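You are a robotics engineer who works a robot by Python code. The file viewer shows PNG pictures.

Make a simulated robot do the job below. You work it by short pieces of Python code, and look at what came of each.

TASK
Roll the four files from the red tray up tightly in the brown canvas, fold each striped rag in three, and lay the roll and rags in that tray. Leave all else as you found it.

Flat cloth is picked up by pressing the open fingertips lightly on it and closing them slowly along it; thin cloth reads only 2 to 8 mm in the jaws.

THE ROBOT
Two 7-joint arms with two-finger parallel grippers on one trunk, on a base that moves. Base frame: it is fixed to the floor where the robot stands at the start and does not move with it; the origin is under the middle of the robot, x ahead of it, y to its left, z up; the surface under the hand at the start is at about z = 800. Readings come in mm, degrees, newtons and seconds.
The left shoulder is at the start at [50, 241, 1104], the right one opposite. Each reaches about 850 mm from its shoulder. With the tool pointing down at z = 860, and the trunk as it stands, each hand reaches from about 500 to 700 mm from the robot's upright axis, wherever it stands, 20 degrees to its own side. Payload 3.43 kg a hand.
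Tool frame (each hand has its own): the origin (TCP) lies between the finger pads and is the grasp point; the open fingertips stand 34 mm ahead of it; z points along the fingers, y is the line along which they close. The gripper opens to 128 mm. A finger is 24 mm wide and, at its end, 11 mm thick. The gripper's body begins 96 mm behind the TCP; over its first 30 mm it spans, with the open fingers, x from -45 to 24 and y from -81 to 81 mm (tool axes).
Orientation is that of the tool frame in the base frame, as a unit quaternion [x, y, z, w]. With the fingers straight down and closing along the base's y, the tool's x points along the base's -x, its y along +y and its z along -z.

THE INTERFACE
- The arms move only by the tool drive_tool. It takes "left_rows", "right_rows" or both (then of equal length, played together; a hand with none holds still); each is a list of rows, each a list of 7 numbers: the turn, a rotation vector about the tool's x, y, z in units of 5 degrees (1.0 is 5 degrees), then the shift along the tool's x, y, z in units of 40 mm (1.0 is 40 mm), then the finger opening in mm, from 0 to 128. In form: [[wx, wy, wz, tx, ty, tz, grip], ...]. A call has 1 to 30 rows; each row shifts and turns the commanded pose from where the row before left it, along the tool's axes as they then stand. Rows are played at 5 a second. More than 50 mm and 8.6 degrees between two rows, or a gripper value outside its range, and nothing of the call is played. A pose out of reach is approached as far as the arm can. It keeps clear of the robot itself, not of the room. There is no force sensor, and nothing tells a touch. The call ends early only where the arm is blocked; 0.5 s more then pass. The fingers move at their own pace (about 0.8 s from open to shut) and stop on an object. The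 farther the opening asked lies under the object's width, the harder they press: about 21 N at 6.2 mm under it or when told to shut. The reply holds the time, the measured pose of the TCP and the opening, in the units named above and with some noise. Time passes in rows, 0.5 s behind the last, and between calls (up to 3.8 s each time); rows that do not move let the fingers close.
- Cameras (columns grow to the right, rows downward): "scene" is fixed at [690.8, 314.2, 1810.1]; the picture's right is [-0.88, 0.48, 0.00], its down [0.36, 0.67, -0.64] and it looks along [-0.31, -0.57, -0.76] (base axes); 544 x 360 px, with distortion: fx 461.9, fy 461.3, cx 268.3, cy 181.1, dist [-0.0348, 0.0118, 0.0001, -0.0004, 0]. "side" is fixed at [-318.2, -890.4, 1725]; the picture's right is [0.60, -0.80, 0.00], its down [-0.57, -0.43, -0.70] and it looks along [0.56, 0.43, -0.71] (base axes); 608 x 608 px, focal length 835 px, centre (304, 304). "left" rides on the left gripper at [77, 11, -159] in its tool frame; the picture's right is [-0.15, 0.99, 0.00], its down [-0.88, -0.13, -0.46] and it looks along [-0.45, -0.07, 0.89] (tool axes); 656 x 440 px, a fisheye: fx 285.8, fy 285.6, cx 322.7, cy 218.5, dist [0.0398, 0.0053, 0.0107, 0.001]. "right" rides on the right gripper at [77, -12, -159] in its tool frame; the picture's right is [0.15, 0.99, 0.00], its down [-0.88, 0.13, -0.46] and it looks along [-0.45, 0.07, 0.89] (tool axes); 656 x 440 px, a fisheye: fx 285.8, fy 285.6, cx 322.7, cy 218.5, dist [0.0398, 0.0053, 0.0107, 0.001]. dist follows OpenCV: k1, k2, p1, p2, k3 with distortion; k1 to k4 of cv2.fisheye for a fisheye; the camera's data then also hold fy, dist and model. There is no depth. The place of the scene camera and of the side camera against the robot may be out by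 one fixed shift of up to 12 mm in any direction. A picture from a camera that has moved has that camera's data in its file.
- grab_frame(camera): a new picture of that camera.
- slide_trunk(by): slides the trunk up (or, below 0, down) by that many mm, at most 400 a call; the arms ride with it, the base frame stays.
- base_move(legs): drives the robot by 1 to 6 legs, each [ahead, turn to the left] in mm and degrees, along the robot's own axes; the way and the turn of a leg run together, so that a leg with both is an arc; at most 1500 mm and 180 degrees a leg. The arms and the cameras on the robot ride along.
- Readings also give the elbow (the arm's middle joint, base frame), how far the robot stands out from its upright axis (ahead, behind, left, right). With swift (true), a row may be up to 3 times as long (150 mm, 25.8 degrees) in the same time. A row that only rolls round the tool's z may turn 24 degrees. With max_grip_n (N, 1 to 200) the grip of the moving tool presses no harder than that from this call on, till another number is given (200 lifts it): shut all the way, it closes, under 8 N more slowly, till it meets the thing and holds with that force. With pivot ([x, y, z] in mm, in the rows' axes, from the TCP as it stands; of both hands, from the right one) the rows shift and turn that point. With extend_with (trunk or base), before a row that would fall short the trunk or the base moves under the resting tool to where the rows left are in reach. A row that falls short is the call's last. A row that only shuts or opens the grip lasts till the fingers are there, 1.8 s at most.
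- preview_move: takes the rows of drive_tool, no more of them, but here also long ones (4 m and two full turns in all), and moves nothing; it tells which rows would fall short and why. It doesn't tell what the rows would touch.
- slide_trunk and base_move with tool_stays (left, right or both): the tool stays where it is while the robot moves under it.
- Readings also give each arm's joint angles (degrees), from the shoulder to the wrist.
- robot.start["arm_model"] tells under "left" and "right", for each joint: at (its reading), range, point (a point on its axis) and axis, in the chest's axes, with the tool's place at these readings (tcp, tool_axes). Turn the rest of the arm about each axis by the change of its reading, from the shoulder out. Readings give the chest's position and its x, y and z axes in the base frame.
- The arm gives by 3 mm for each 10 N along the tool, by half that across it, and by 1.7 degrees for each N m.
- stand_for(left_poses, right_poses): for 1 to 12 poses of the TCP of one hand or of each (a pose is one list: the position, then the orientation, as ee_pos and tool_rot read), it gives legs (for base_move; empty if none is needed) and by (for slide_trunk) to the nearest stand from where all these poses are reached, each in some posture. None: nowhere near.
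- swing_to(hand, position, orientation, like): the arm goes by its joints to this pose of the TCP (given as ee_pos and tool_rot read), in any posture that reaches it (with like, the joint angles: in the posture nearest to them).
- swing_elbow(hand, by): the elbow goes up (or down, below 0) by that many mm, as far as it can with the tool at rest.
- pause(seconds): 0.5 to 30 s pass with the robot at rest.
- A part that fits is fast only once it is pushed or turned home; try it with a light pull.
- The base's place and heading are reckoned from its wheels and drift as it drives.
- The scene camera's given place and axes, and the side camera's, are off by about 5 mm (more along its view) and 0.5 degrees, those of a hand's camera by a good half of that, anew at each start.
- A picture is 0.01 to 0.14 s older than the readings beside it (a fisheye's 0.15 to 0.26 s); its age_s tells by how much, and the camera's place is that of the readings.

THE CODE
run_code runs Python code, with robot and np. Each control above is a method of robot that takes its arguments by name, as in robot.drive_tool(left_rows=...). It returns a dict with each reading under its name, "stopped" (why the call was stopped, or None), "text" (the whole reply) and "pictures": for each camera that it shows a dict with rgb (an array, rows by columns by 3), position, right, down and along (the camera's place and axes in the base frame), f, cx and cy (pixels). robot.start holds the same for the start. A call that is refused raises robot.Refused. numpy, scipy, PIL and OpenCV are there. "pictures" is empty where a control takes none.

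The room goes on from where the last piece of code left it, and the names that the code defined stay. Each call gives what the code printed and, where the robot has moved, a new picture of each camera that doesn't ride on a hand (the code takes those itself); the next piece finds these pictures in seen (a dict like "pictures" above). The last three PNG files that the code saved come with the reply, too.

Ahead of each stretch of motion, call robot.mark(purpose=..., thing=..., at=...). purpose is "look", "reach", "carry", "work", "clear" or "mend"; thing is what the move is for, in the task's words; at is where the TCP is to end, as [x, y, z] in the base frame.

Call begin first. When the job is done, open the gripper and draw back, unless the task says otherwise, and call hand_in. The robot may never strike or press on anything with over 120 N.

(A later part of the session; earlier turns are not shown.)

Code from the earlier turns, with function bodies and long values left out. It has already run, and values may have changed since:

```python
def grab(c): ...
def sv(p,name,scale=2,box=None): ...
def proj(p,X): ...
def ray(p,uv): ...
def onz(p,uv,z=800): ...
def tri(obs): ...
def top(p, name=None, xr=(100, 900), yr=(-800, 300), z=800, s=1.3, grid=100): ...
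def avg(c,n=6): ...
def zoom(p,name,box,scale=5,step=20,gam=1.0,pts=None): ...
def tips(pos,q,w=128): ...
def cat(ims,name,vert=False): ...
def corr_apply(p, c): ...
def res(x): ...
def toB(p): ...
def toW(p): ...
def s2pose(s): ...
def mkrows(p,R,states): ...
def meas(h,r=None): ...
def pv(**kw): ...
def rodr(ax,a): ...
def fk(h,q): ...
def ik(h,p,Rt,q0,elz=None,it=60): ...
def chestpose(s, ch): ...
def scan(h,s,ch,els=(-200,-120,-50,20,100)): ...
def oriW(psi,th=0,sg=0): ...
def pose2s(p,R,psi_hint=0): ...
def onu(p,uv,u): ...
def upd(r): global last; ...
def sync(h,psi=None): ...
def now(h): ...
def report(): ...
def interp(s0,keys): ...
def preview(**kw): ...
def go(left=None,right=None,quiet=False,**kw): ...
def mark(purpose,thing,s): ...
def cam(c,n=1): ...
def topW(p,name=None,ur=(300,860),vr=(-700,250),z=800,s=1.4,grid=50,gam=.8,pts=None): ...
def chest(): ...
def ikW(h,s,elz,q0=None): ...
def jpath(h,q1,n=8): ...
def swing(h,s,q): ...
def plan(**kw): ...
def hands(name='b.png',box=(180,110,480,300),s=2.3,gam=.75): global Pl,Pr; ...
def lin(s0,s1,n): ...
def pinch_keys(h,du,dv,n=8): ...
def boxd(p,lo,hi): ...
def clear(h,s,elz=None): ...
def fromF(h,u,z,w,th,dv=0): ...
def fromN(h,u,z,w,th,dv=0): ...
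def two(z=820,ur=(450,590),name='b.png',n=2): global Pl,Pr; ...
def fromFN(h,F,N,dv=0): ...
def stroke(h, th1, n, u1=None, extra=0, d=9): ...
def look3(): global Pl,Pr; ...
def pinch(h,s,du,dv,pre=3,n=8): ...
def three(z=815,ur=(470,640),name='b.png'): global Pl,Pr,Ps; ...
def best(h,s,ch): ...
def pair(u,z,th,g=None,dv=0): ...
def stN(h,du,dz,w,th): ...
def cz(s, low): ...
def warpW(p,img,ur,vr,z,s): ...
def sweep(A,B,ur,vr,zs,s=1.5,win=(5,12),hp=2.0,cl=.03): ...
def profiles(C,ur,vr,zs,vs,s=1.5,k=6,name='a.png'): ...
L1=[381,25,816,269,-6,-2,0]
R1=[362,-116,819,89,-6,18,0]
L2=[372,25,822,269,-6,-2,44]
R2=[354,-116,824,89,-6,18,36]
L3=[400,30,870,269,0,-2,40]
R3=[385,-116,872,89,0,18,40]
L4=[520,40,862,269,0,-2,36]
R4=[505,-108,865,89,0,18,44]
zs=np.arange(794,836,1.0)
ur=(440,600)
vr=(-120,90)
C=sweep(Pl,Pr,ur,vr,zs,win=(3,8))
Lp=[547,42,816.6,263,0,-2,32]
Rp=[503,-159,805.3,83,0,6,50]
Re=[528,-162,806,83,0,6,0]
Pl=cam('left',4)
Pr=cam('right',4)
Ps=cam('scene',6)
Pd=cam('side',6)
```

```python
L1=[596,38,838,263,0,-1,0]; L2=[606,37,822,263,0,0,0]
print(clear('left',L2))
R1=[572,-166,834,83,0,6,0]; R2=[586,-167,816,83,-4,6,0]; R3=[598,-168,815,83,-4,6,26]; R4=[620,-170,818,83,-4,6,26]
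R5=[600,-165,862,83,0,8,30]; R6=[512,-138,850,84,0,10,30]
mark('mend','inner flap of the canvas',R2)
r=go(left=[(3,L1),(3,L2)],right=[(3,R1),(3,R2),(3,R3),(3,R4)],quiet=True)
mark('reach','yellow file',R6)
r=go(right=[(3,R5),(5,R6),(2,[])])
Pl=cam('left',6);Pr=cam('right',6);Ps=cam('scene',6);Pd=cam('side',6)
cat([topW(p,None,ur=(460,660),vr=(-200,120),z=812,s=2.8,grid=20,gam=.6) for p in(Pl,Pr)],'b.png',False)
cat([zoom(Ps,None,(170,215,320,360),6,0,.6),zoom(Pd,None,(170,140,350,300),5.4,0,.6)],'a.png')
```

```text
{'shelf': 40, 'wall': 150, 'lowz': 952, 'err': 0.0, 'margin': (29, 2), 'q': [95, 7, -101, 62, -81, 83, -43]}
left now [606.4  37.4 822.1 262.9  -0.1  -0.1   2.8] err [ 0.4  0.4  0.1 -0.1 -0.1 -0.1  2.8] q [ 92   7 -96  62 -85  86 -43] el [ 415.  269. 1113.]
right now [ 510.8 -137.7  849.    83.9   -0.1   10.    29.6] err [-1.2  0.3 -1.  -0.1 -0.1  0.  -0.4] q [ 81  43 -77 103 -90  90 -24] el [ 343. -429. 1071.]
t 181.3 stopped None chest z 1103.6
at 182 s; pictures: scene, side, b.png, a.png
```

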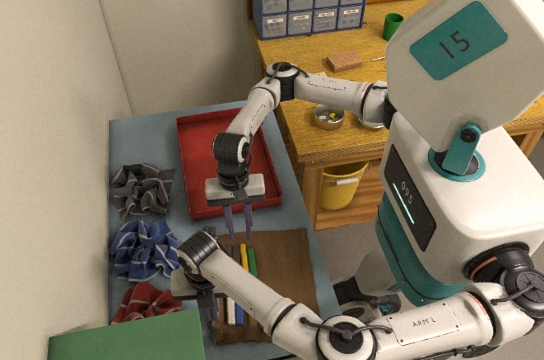

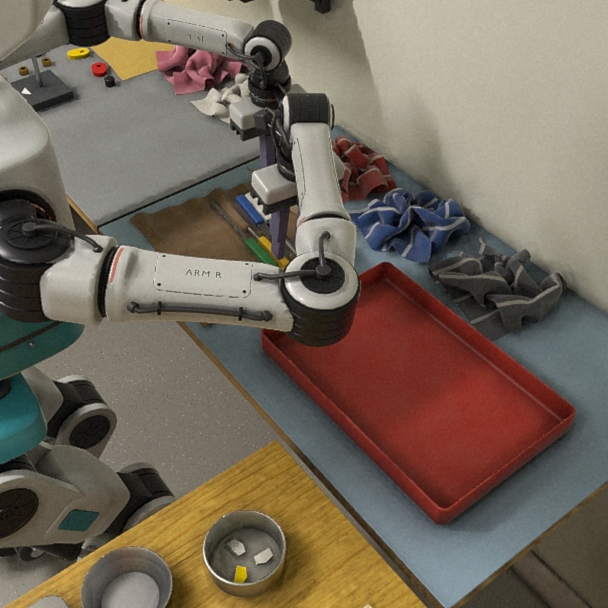

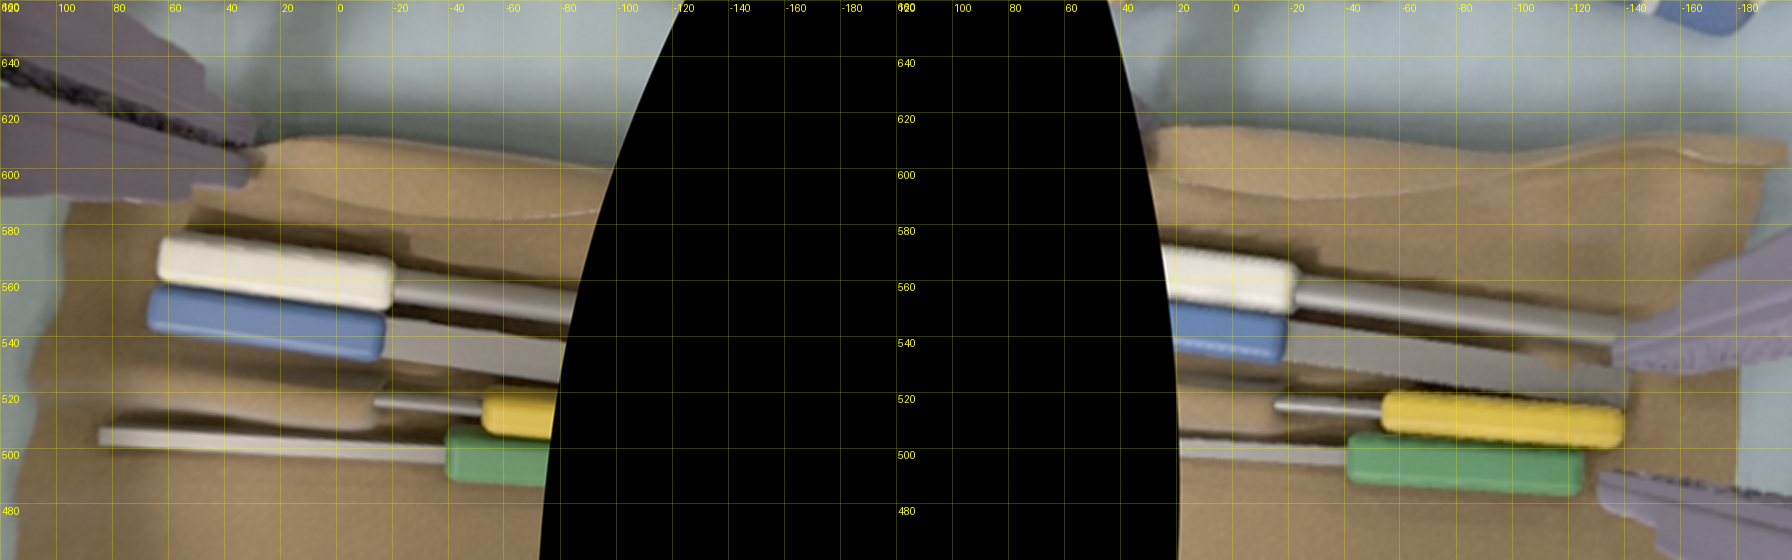

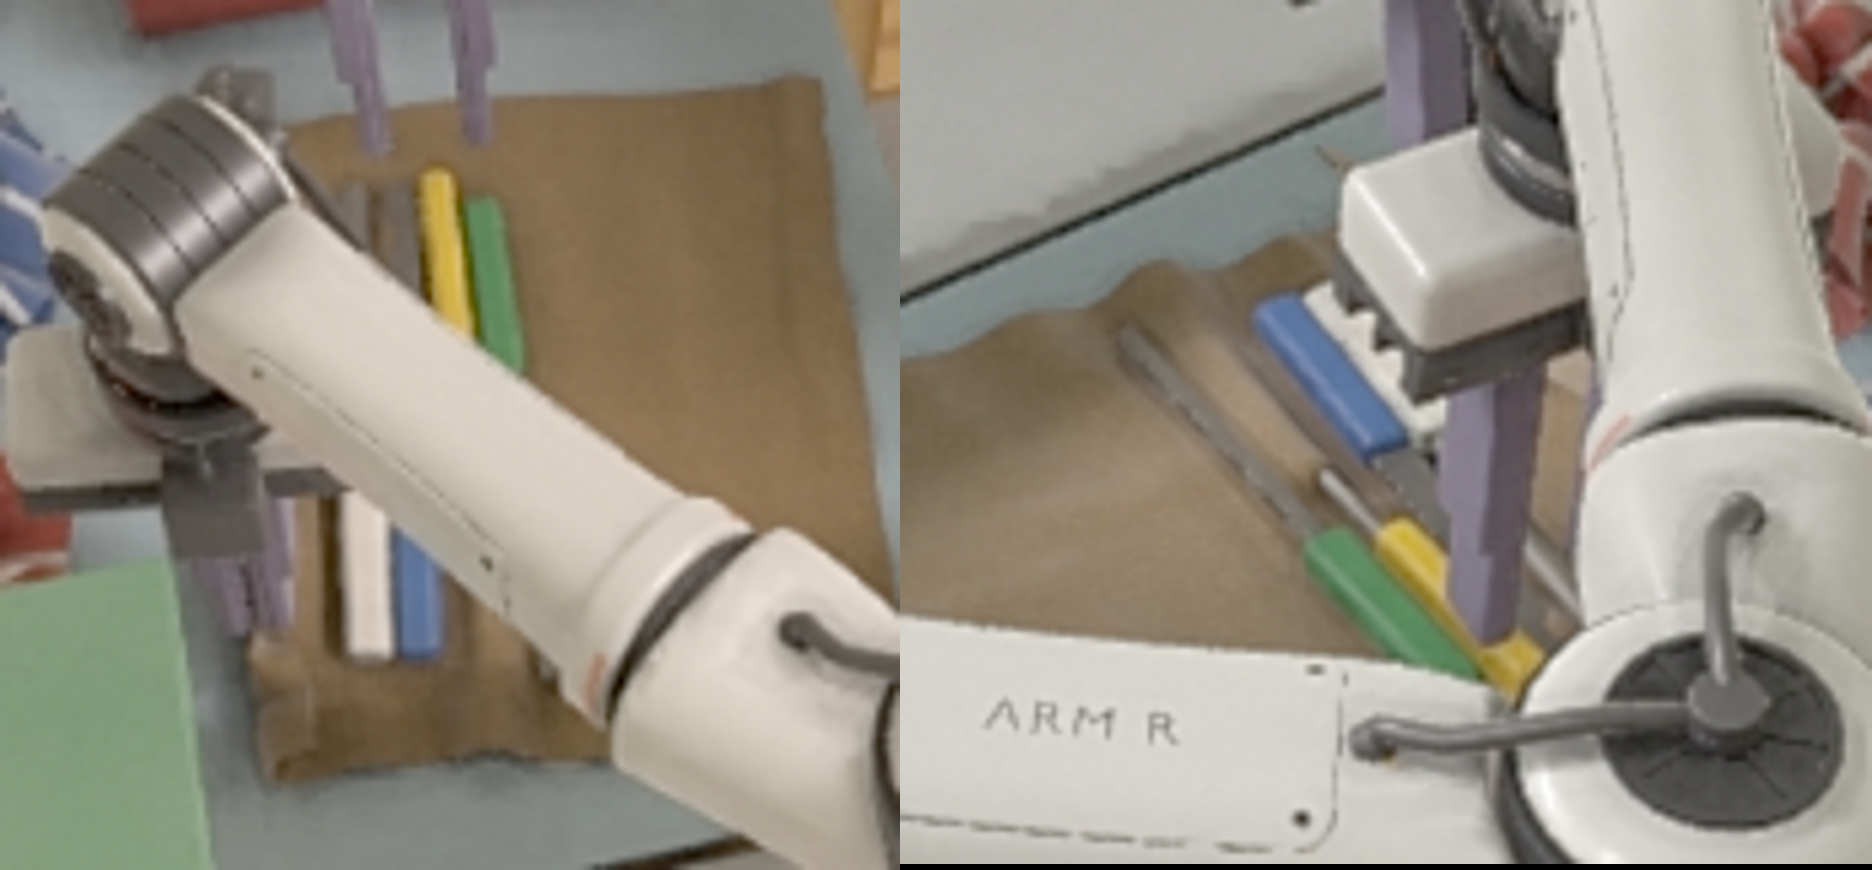

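```python
Ya=[506.6,-141,824,86,0,4,27]; Yb=[506.6,-141,808.2,86,0,4,27]; Yc=[507.5,-129,808.2,86,0,4,27]
mark('reach','yellow file',Yc)
r=go(right=[(3,Ya),(3,Yb),(3,Yc),(3,Yc[:6]+[0]),(3,[])],max_grip_n=25)
w=now('right')[6]
if 9<w<20:
    Yd=[503,-190,810,86,0,3.5,0]
    mark('mend','yellow file',Yd)
    r=go(right=[(7,Yd),(2,[])])
Pl=cam('left',4);Pr=cam('right',4);Ps=cam('scene',6);Pd=cam('side',6)
cat([topW(p,None,ur=(460,640),vr=(-240,120),z=810,s=2.5,grid=20,gam=.6) for p in(Pl,Pr)],'b.png',False)
cat([zoom(Ps,None,(170,195,320,360),5.5,0,.6),zoom(Pd,None,(170,140,380,320),5,0,.6)],'a.png')
```

```text
left now [606.4  37.5 822.1 262.9  -0.1  -0.1   2.8] err [ 0.4  0.5  0.1 -0.1 -0.1 -0.1  2.8] q [ 92   7 -96  62 -85  86 -43] el [ 415.  269. 1113.]
right now [ 506.3 -129.   807.5   86.    -0.1    3.9   13.2] err [-1.2 -0.  -0.7 -0.  -0.1 -0.1 13.2] q [ 79  38 -81 103 -96  90 -22] el [ 357. -407. 1059.]
t 185.3 stopped None chest z 1103.6
left now [606.4  37.5 821.9 263.   -0.1  -0.1   2.8] err [ 0.4  0.5 -0.1 -0.  -0.1 -0.1  2.8] q [ 92   7 -96  62 -85  86 -43] el [ 415.  269. 1113.]
right now [ 502.2 -190.1  809.    85.7   -0.     3.4   13.2] err [-0.8 -0.1 -1.  -0.3 -0.  -0.1 13.2] q [ 79  47 -80 106 -95  91 -28] el [ 324. -448. 1063.]
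t 187.2 stopped None chest z 1103.6
at 187 s; pictures: scene, side, b.png, a.png
```

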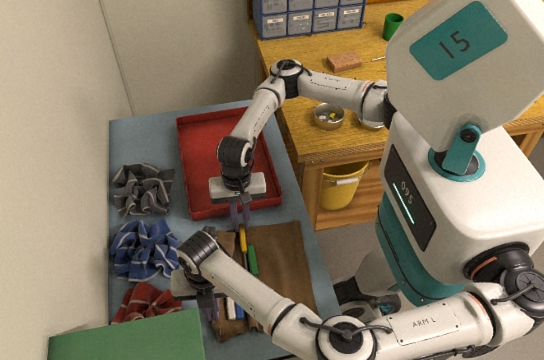

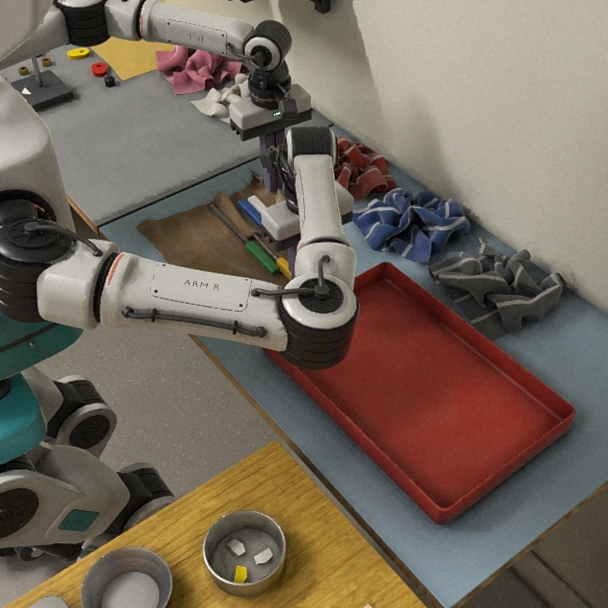

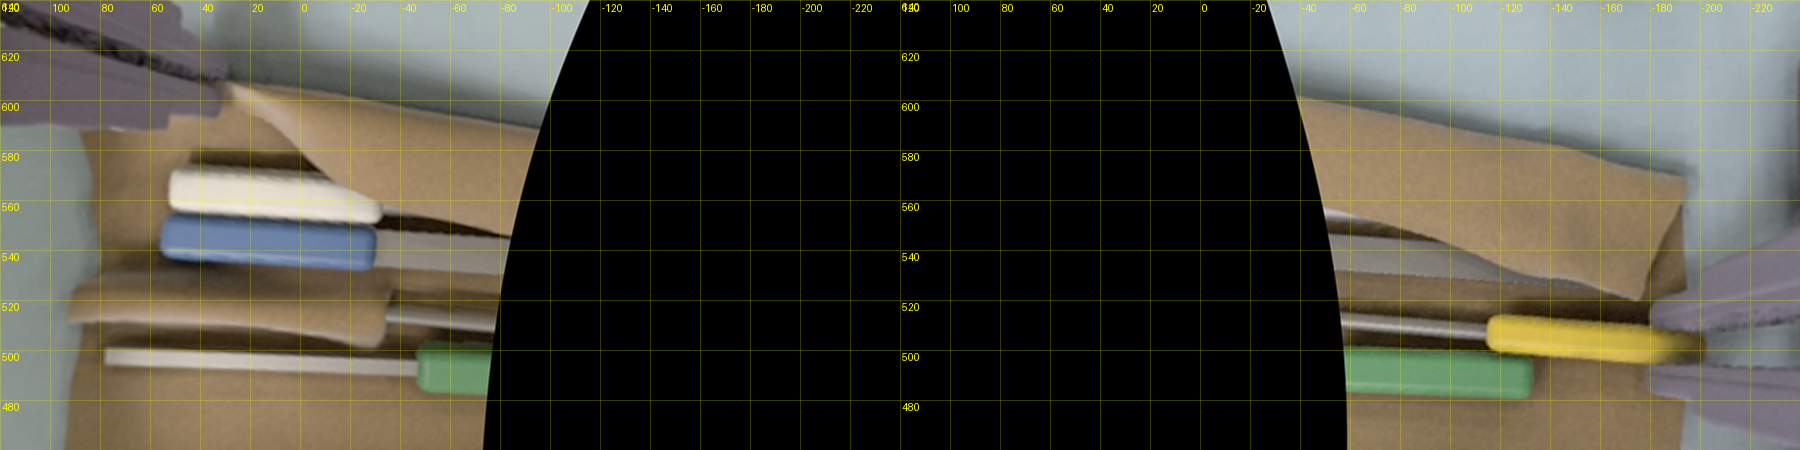

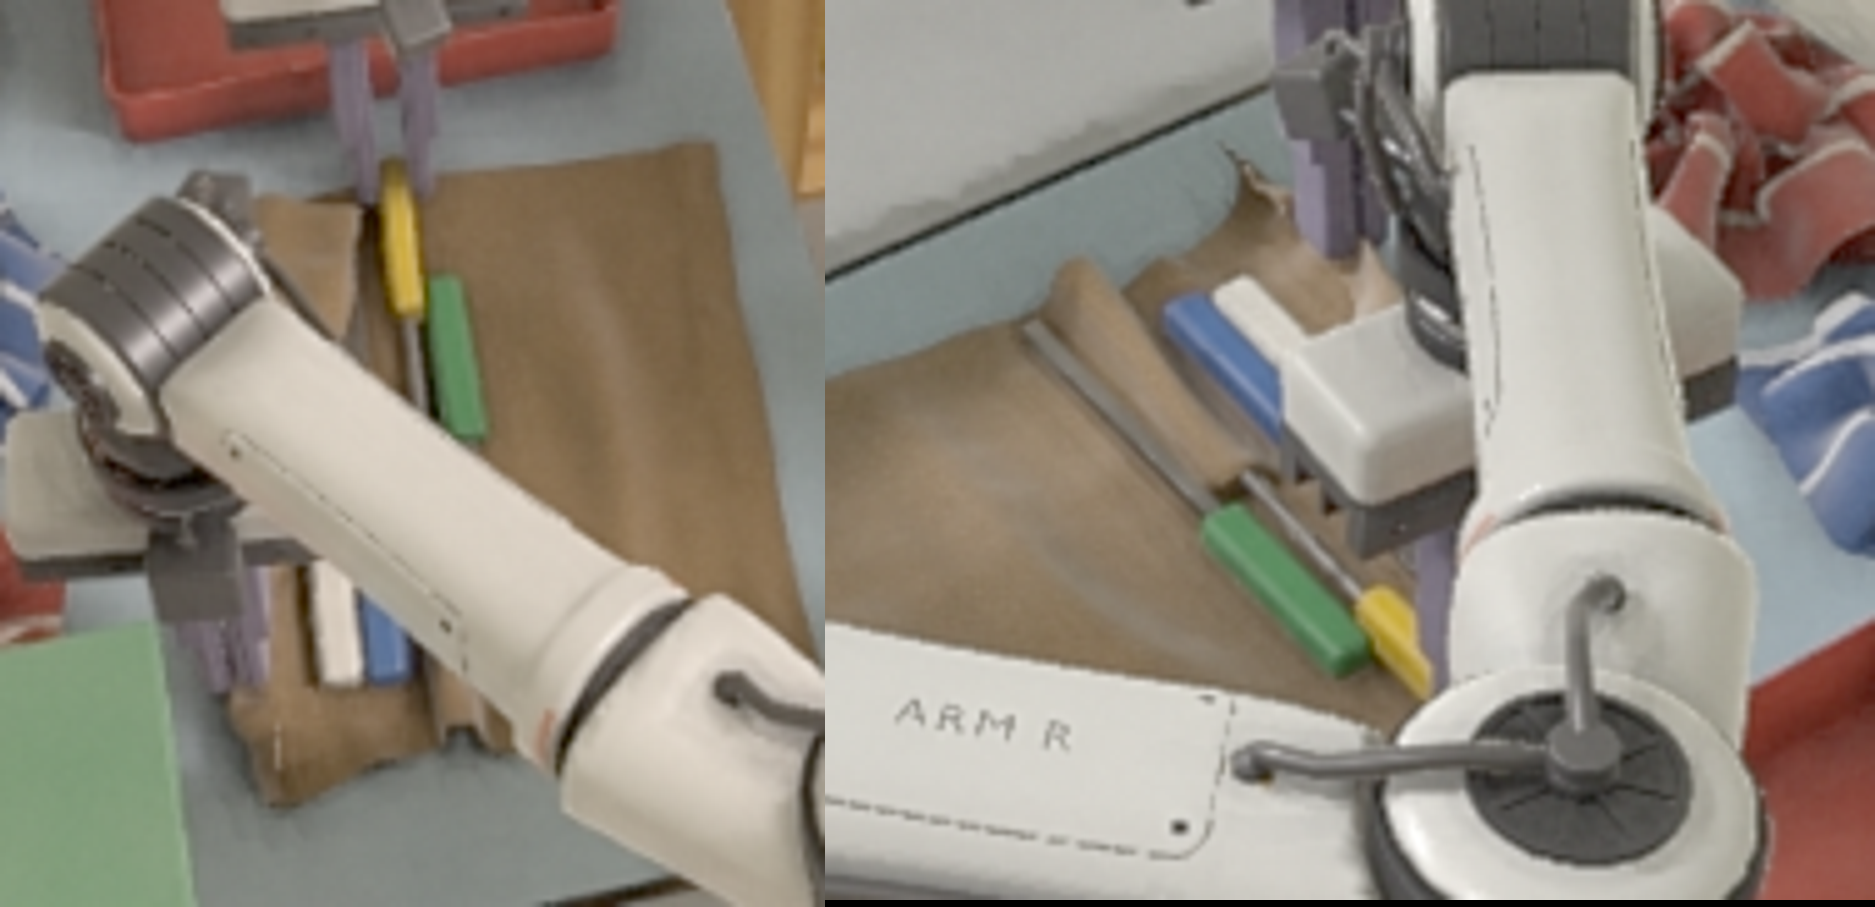

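```python
L1=[604,64,822,263,0,5,0]; print(clear('left',L1))
Yd=[501,-221,811,86,0,3,0]
mark('mend','yellow file',Yd)
r=go(left=[(6,L1),(2,[])],right=[(6,Yd),(2,[])],max_grip_n=25)
def four(ur=(460,640),vr=(-240,120),z=810,s=2.5):
    global Pl,Pr,Ps,Pd
    Pl=cam('left',4);Pr=cam('right',4);Ps=cam('scene',6);Pd=cam('side',6)
    cat([topW(p,None,ur=ur,vr=vr,z=z,s=s,grid=20,gam=.6) for p in(Pl,Pr)],'b.png',False)
    cat([zoom(Ps,None,(170,195,320,360),5,0,.6),zoom(Pd,None,(150,140,380,320),4.5,0,.6)],'a.png')
four()
```

```text
{'shelf': 39, 'wall': 152, 'lowz': 949, 'err': 0.0, 'margin': (25, 6), 'q': [92, 8, -96, 63, -88, 90, -42]}
left now [604.3  64.3 821.5 263.    0.1   4.9   2.8] err [ 0.3  0.3 -0.5 -0.   0.1 -0.1  2.8] q [ 93   8 -98  63 -86  88 -42] el [ 414.  273. 1118.]
right now [ 499.8 -221.   809.8   86.1   -0.1    3.    13. ] err [-1.2  0.  -1.2  0.1 -0.1  0.  13. ] q [ 79  52 -81 106 -94  90 -32] el [ 307. -465. 1069.]
t 189.0 stopped None chest z 1104.1
at 189 s; pictures: scene, side, b.png, a.png
```

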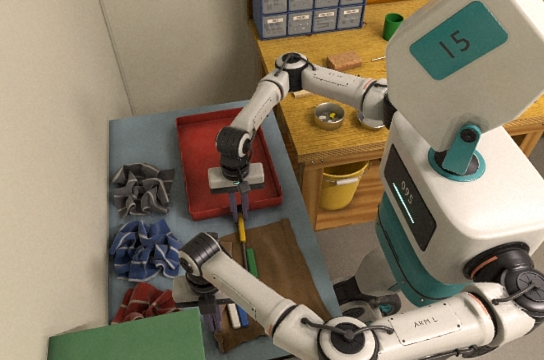

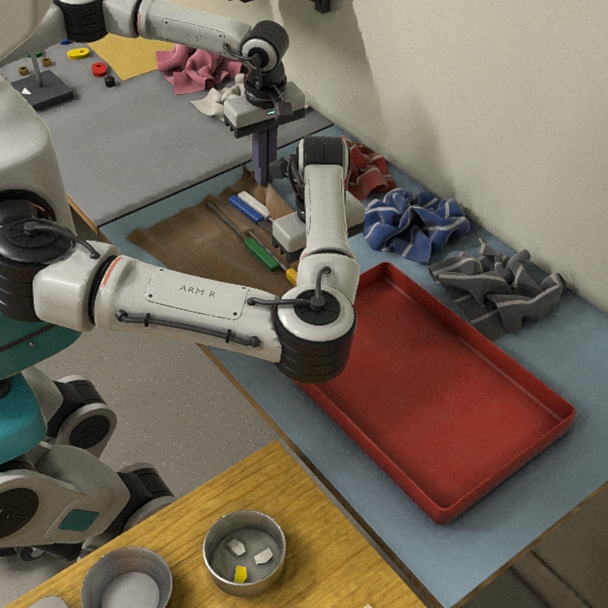

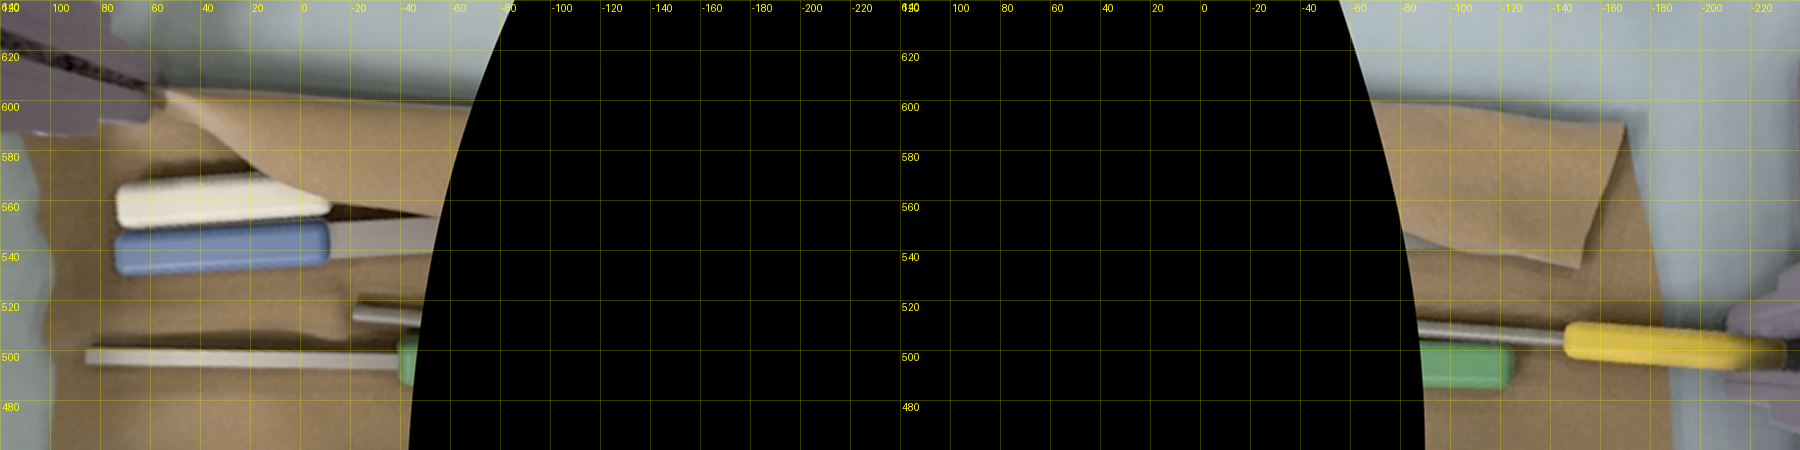

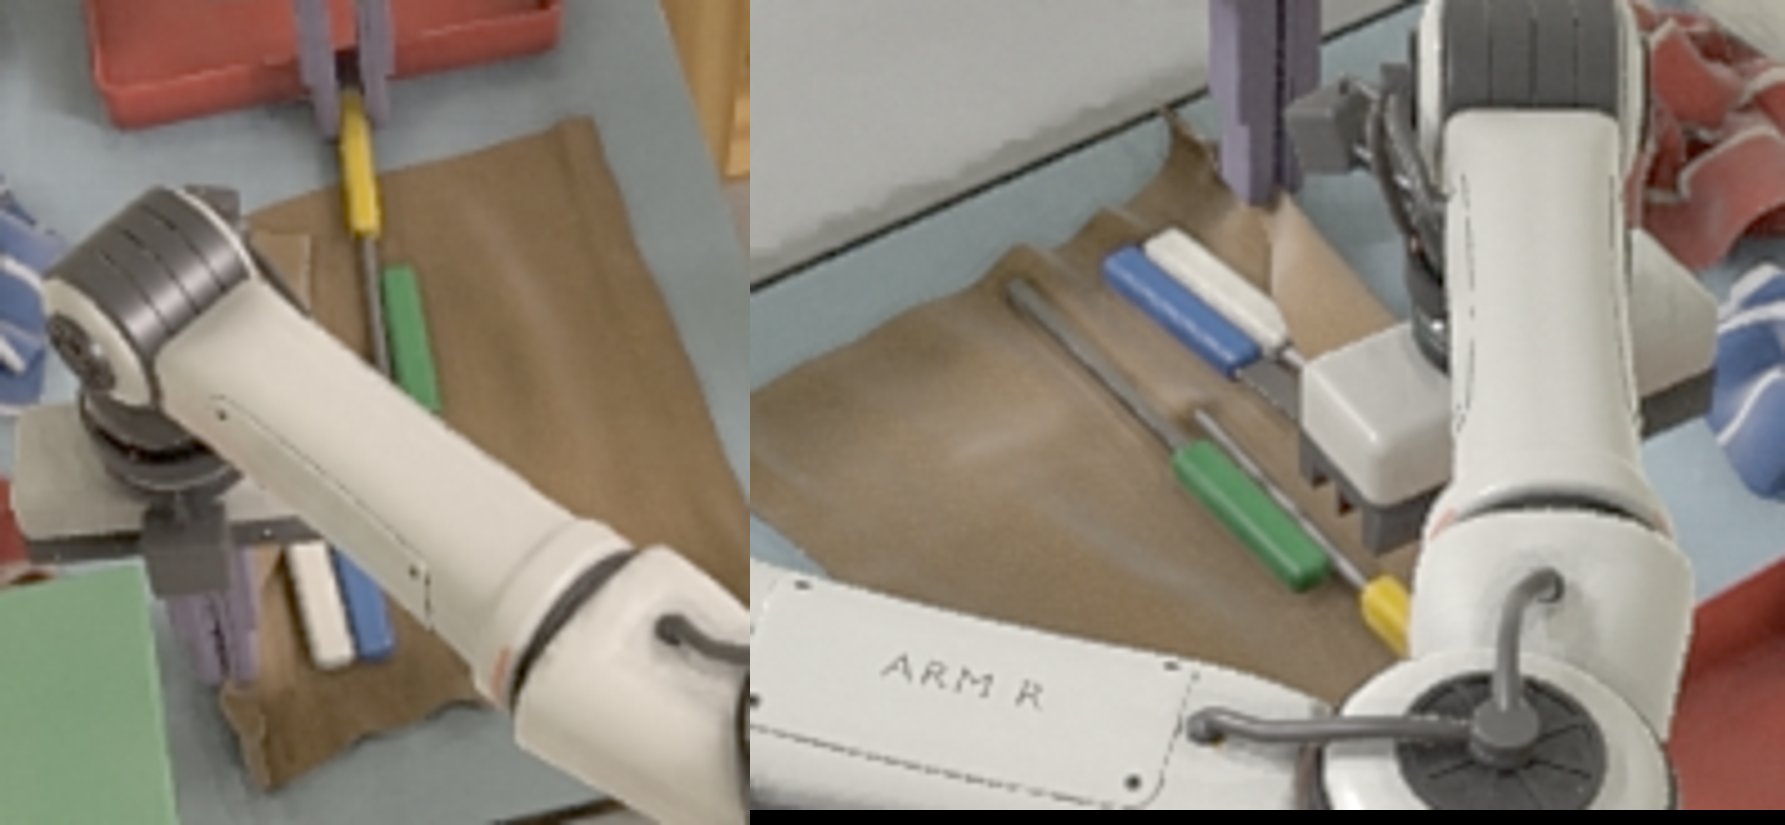

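```python
Y1=[501,-224,822,86,0,4,0]; Y2=[503,-220,836,87,0,6,0]
mark('carry','yellow file',[535.5,-130,808.5,93,0,4])
r=go(right=[(2,Y1),(2,Y2),(1,[])],left=[(3,[604,66,822,263,0,5,0])],max_grip_n=25)
four()
```

```text
left now [604.5  65.8 821.5 263.    0.1   4.9   2.8] err [ 0.5 -0.2 -0.5 -0.   0.1 -0.1  2.8] q [ 93   8 -98  63 -86  88 -43] el [ 415.  274. 1118.]
right now [ 501.5 -219.9  836.2   87.2    0.1    5.9   13. ] err [-1.5  0.1  0.2  0.2  0.1 -0.1 13. ] q [ 81  54 -78 107 -90  91 -35] el [ 302. -471. 1077.]
t 190.2 stopped None chest z 1104.1
at 190 s; pictures: scene, side, b.png, a.png
```

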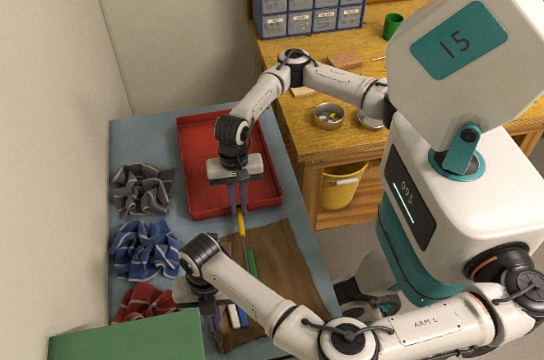

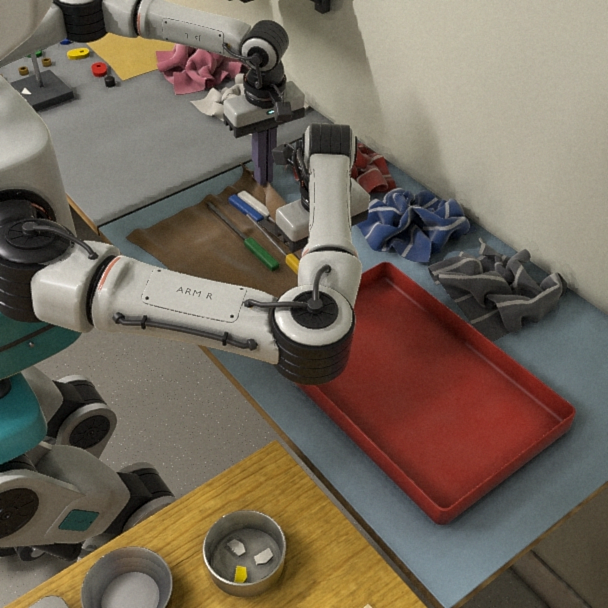

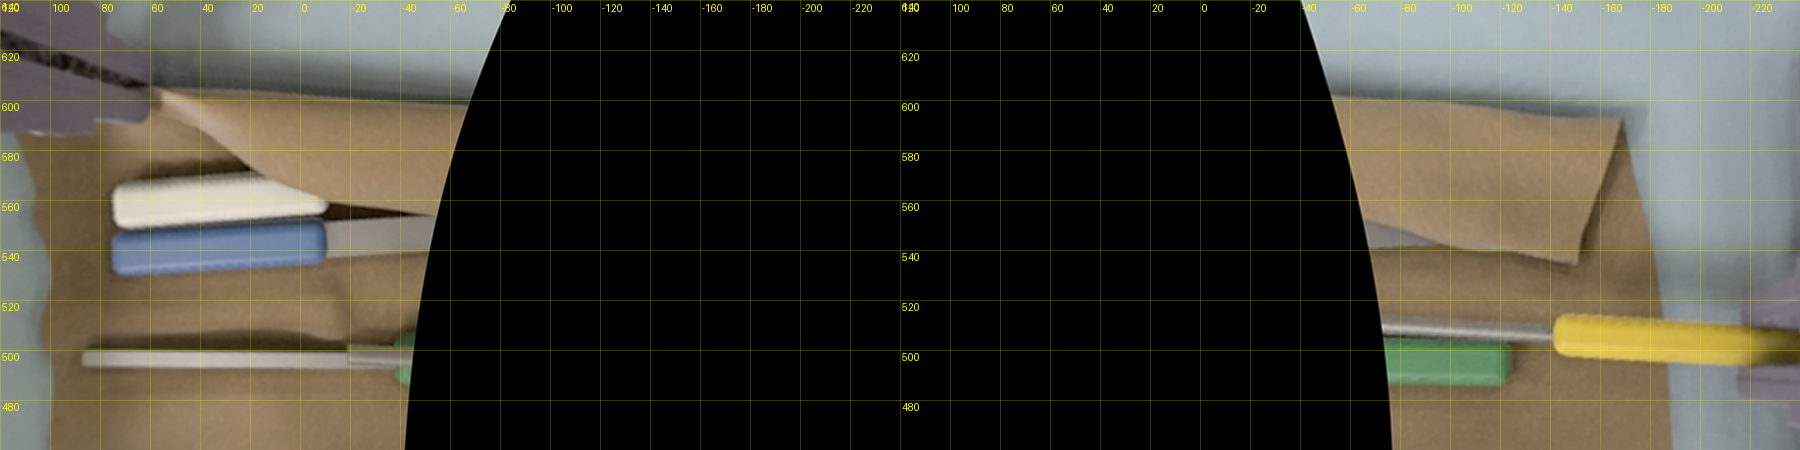

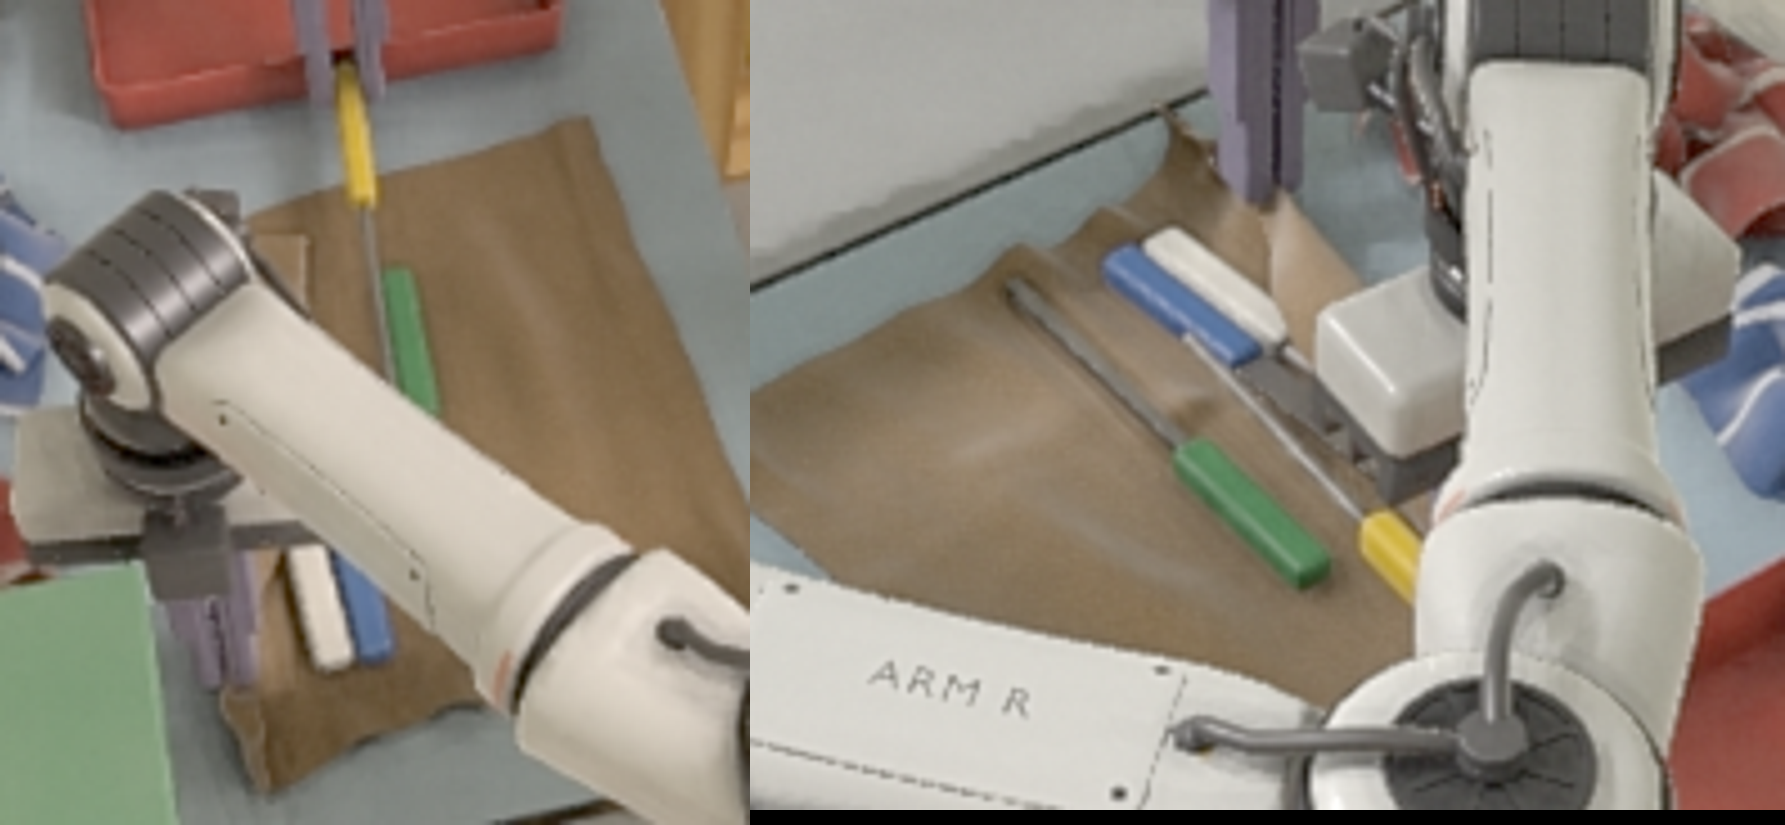

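```python
Y3=[522,-160,836,91,0,6,0]; Y4=[525.5,-131,822,92,0,4.5,0]; Y5=[526,-130,809.5,92,0,3.5,0]; Y6=[535,-130,809,93,0,3.5,0]
mark('carry','yellow file',Y6)
r=go(right=[(4,Y3),(3,Y4),(3,Y5),(2,Y6),(1,[]),(2,Y6[:6]+[21]),(1,[]),(3,[535,-134,838,93,0,4,24]),(3,[556,-152,845,95,0,5,46]),(2,[])],max_grip_n=25)
four()
```

```text
left now [604.6  66.  821.5 263.    0.1   4.9   2.8] err [ 0.6 -0.  -0.5 -0.   0.1 -0.1  2.8] q [ 93   8 -98  63 -86  88 -42] el [ 415.  274. 1118.]
right now [ 555.1 -151.8  844.8   94.9   -0.1    4.9   46. ] err [-0.9  0.2 -0.2 -0.1 -0.1 -0.1  0. ] q [ 83  37 -79  91 -92  93 -41] el [ 363. -403. 1078.]
t 195.5 stopped None chest z 1104.1
at 196 s; pictures: scene, side, b.png, a.png
```

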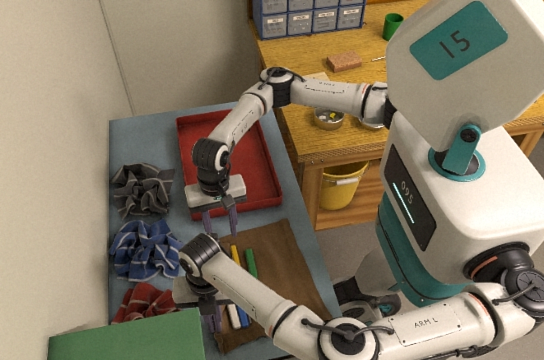

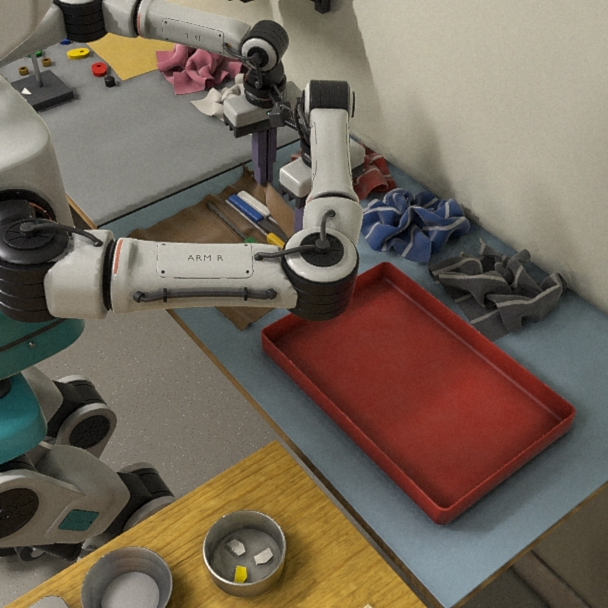

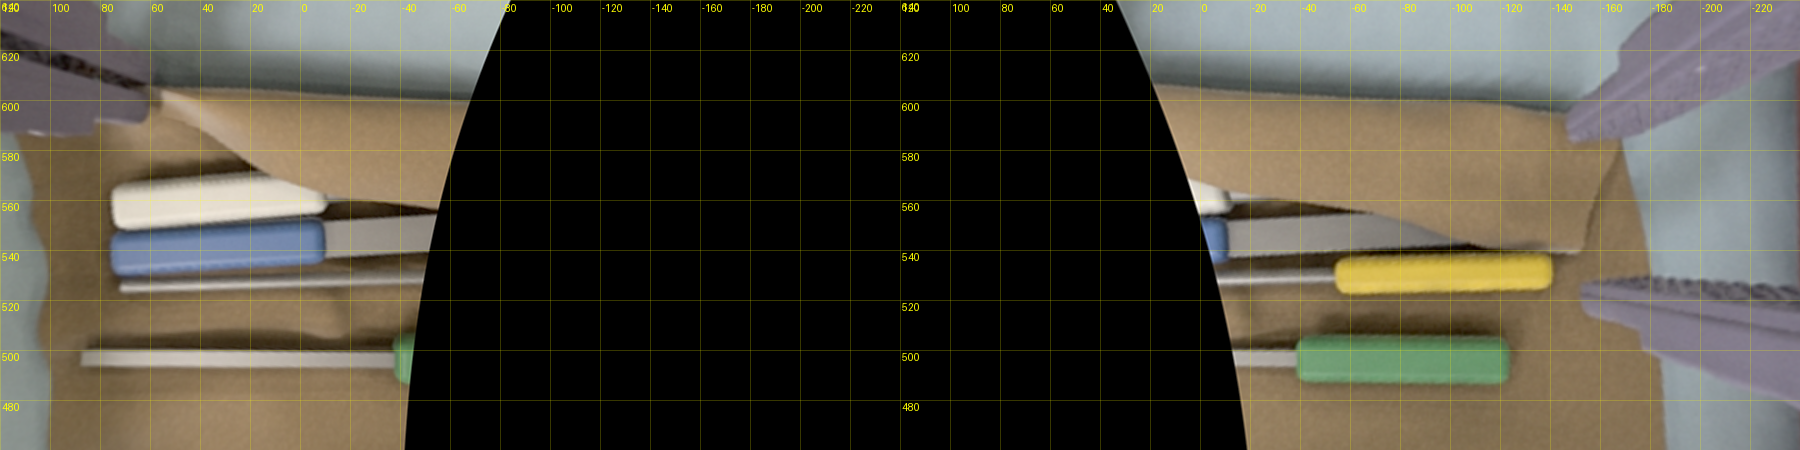

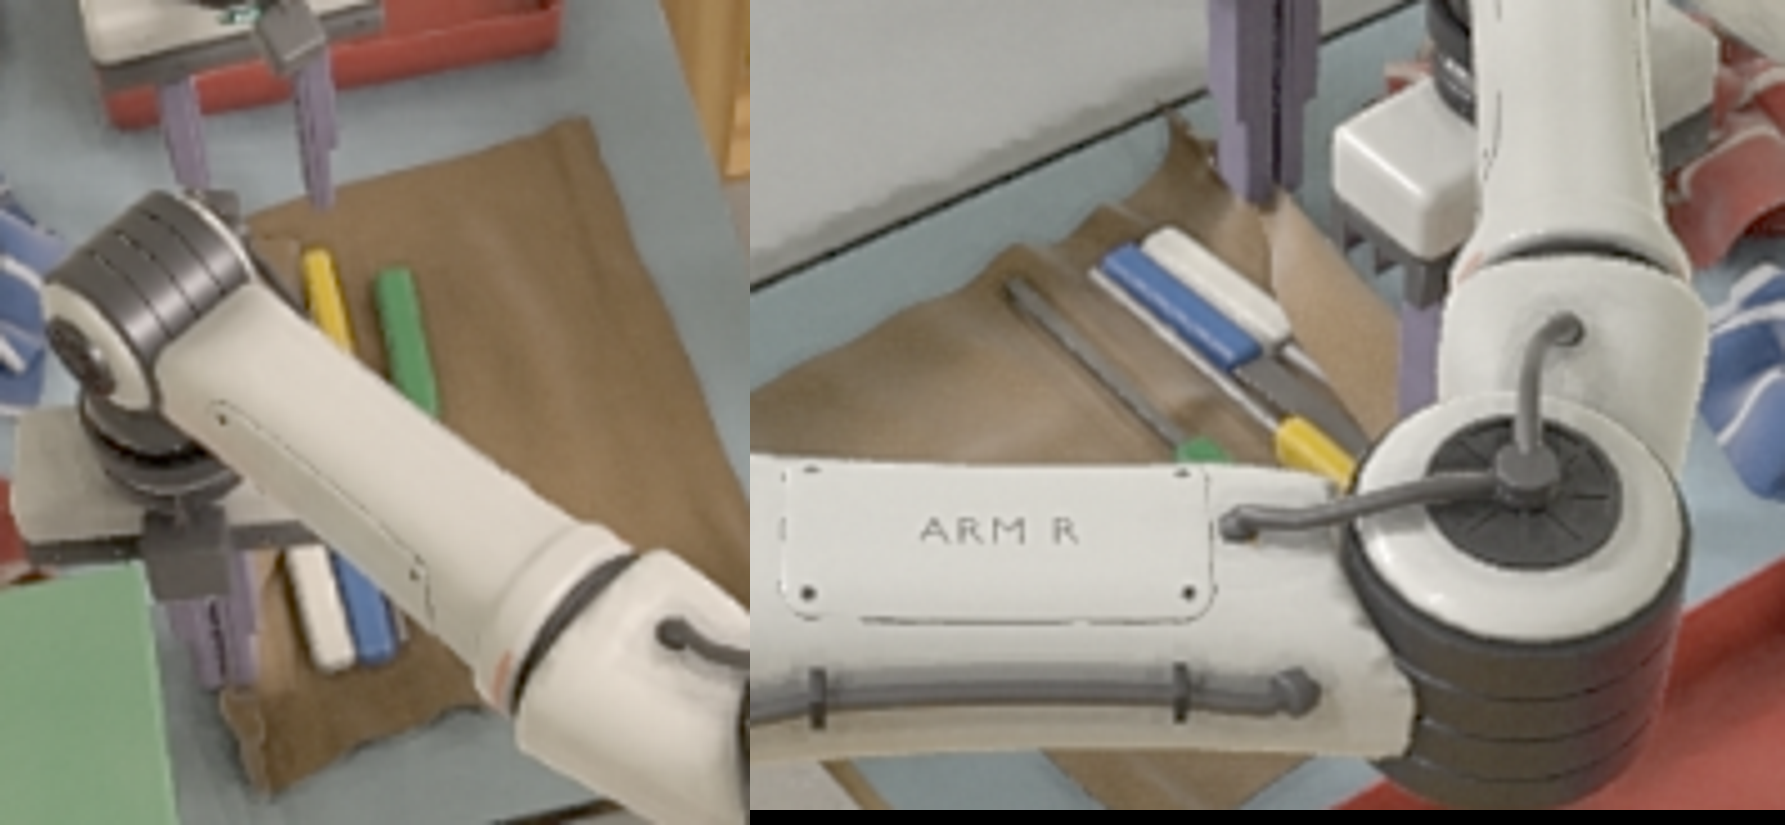

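```python
Rp=[555,-155.5,805.2,92,0,5,46]; Rm=[563,-154,805.4,92,0,5,30]; Re=[577,-151,806,92,0,5,0]
mark('reach','inner flap of the canvas',Rp)
r=go(right=[(2,[555,-155.5,822,92,0,5,46]),(2,Rp),(1,[])]+lin(Rp,Rm,3)+lin(Rm,Re,5)+[(2,[])],max_grip_n=200)
if 0.8<now('right')[6]<6:
    mark('work','inner flap of the canvas',[626,-156,816,92,0,5])
    r=go(right=[(3,[592,-153,836,92,0,5,0]),(3,[616,-156,830,92,0,5,0]),(3,[630,-158,814,92,0,5,0]),(2,[])],left=[(3,[]),(6,[612,56,818,265,0,5,0])])
four(ur=(480,670))
```

```text
left now [604.6  66.  821.5 263.    0.1   4.9   2.8] err [ 0.6 -0.  -0.5 -0.   0.1 -0.1  2.8] q [ 93   8 -98  63 -86  88 -42] el [ 415.  274. 1118.]
right now [ 575.7 -150.6  805.6   92.2   -0.1    4.9    2.8] err [-1.3  0.4 -0.4  0.2 -0.1 -0.1  2.8] q [ 80  34 -81  85 -95  89 -42] el [ 369. -390. 1062.]
t 198.9 stopped None chest z 1104.1
left now [612.6  56.4 818.2 264.6  -0.2   4.9   2.8] err [ 0.6  0.4  0.2 -0.4 -0.2 -0.1  2.8] q [ 92   5 -98  58 -86  88 -43] el [ 415.  257. 1114.]
right now [ 628.6 -158.   813.2   92.2   -0.1    4.9    2.8] err [-1.4 -0.  -0.8  0.2 -0.1 -0.1  2.8] q [ 82  27 -80  68 -95  90 -52] el [ 386. -357. 1069.]
t 201.2 stopped None chest z 1104.1
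at 201 s; pictures: scene, side, b.png, a.png
```

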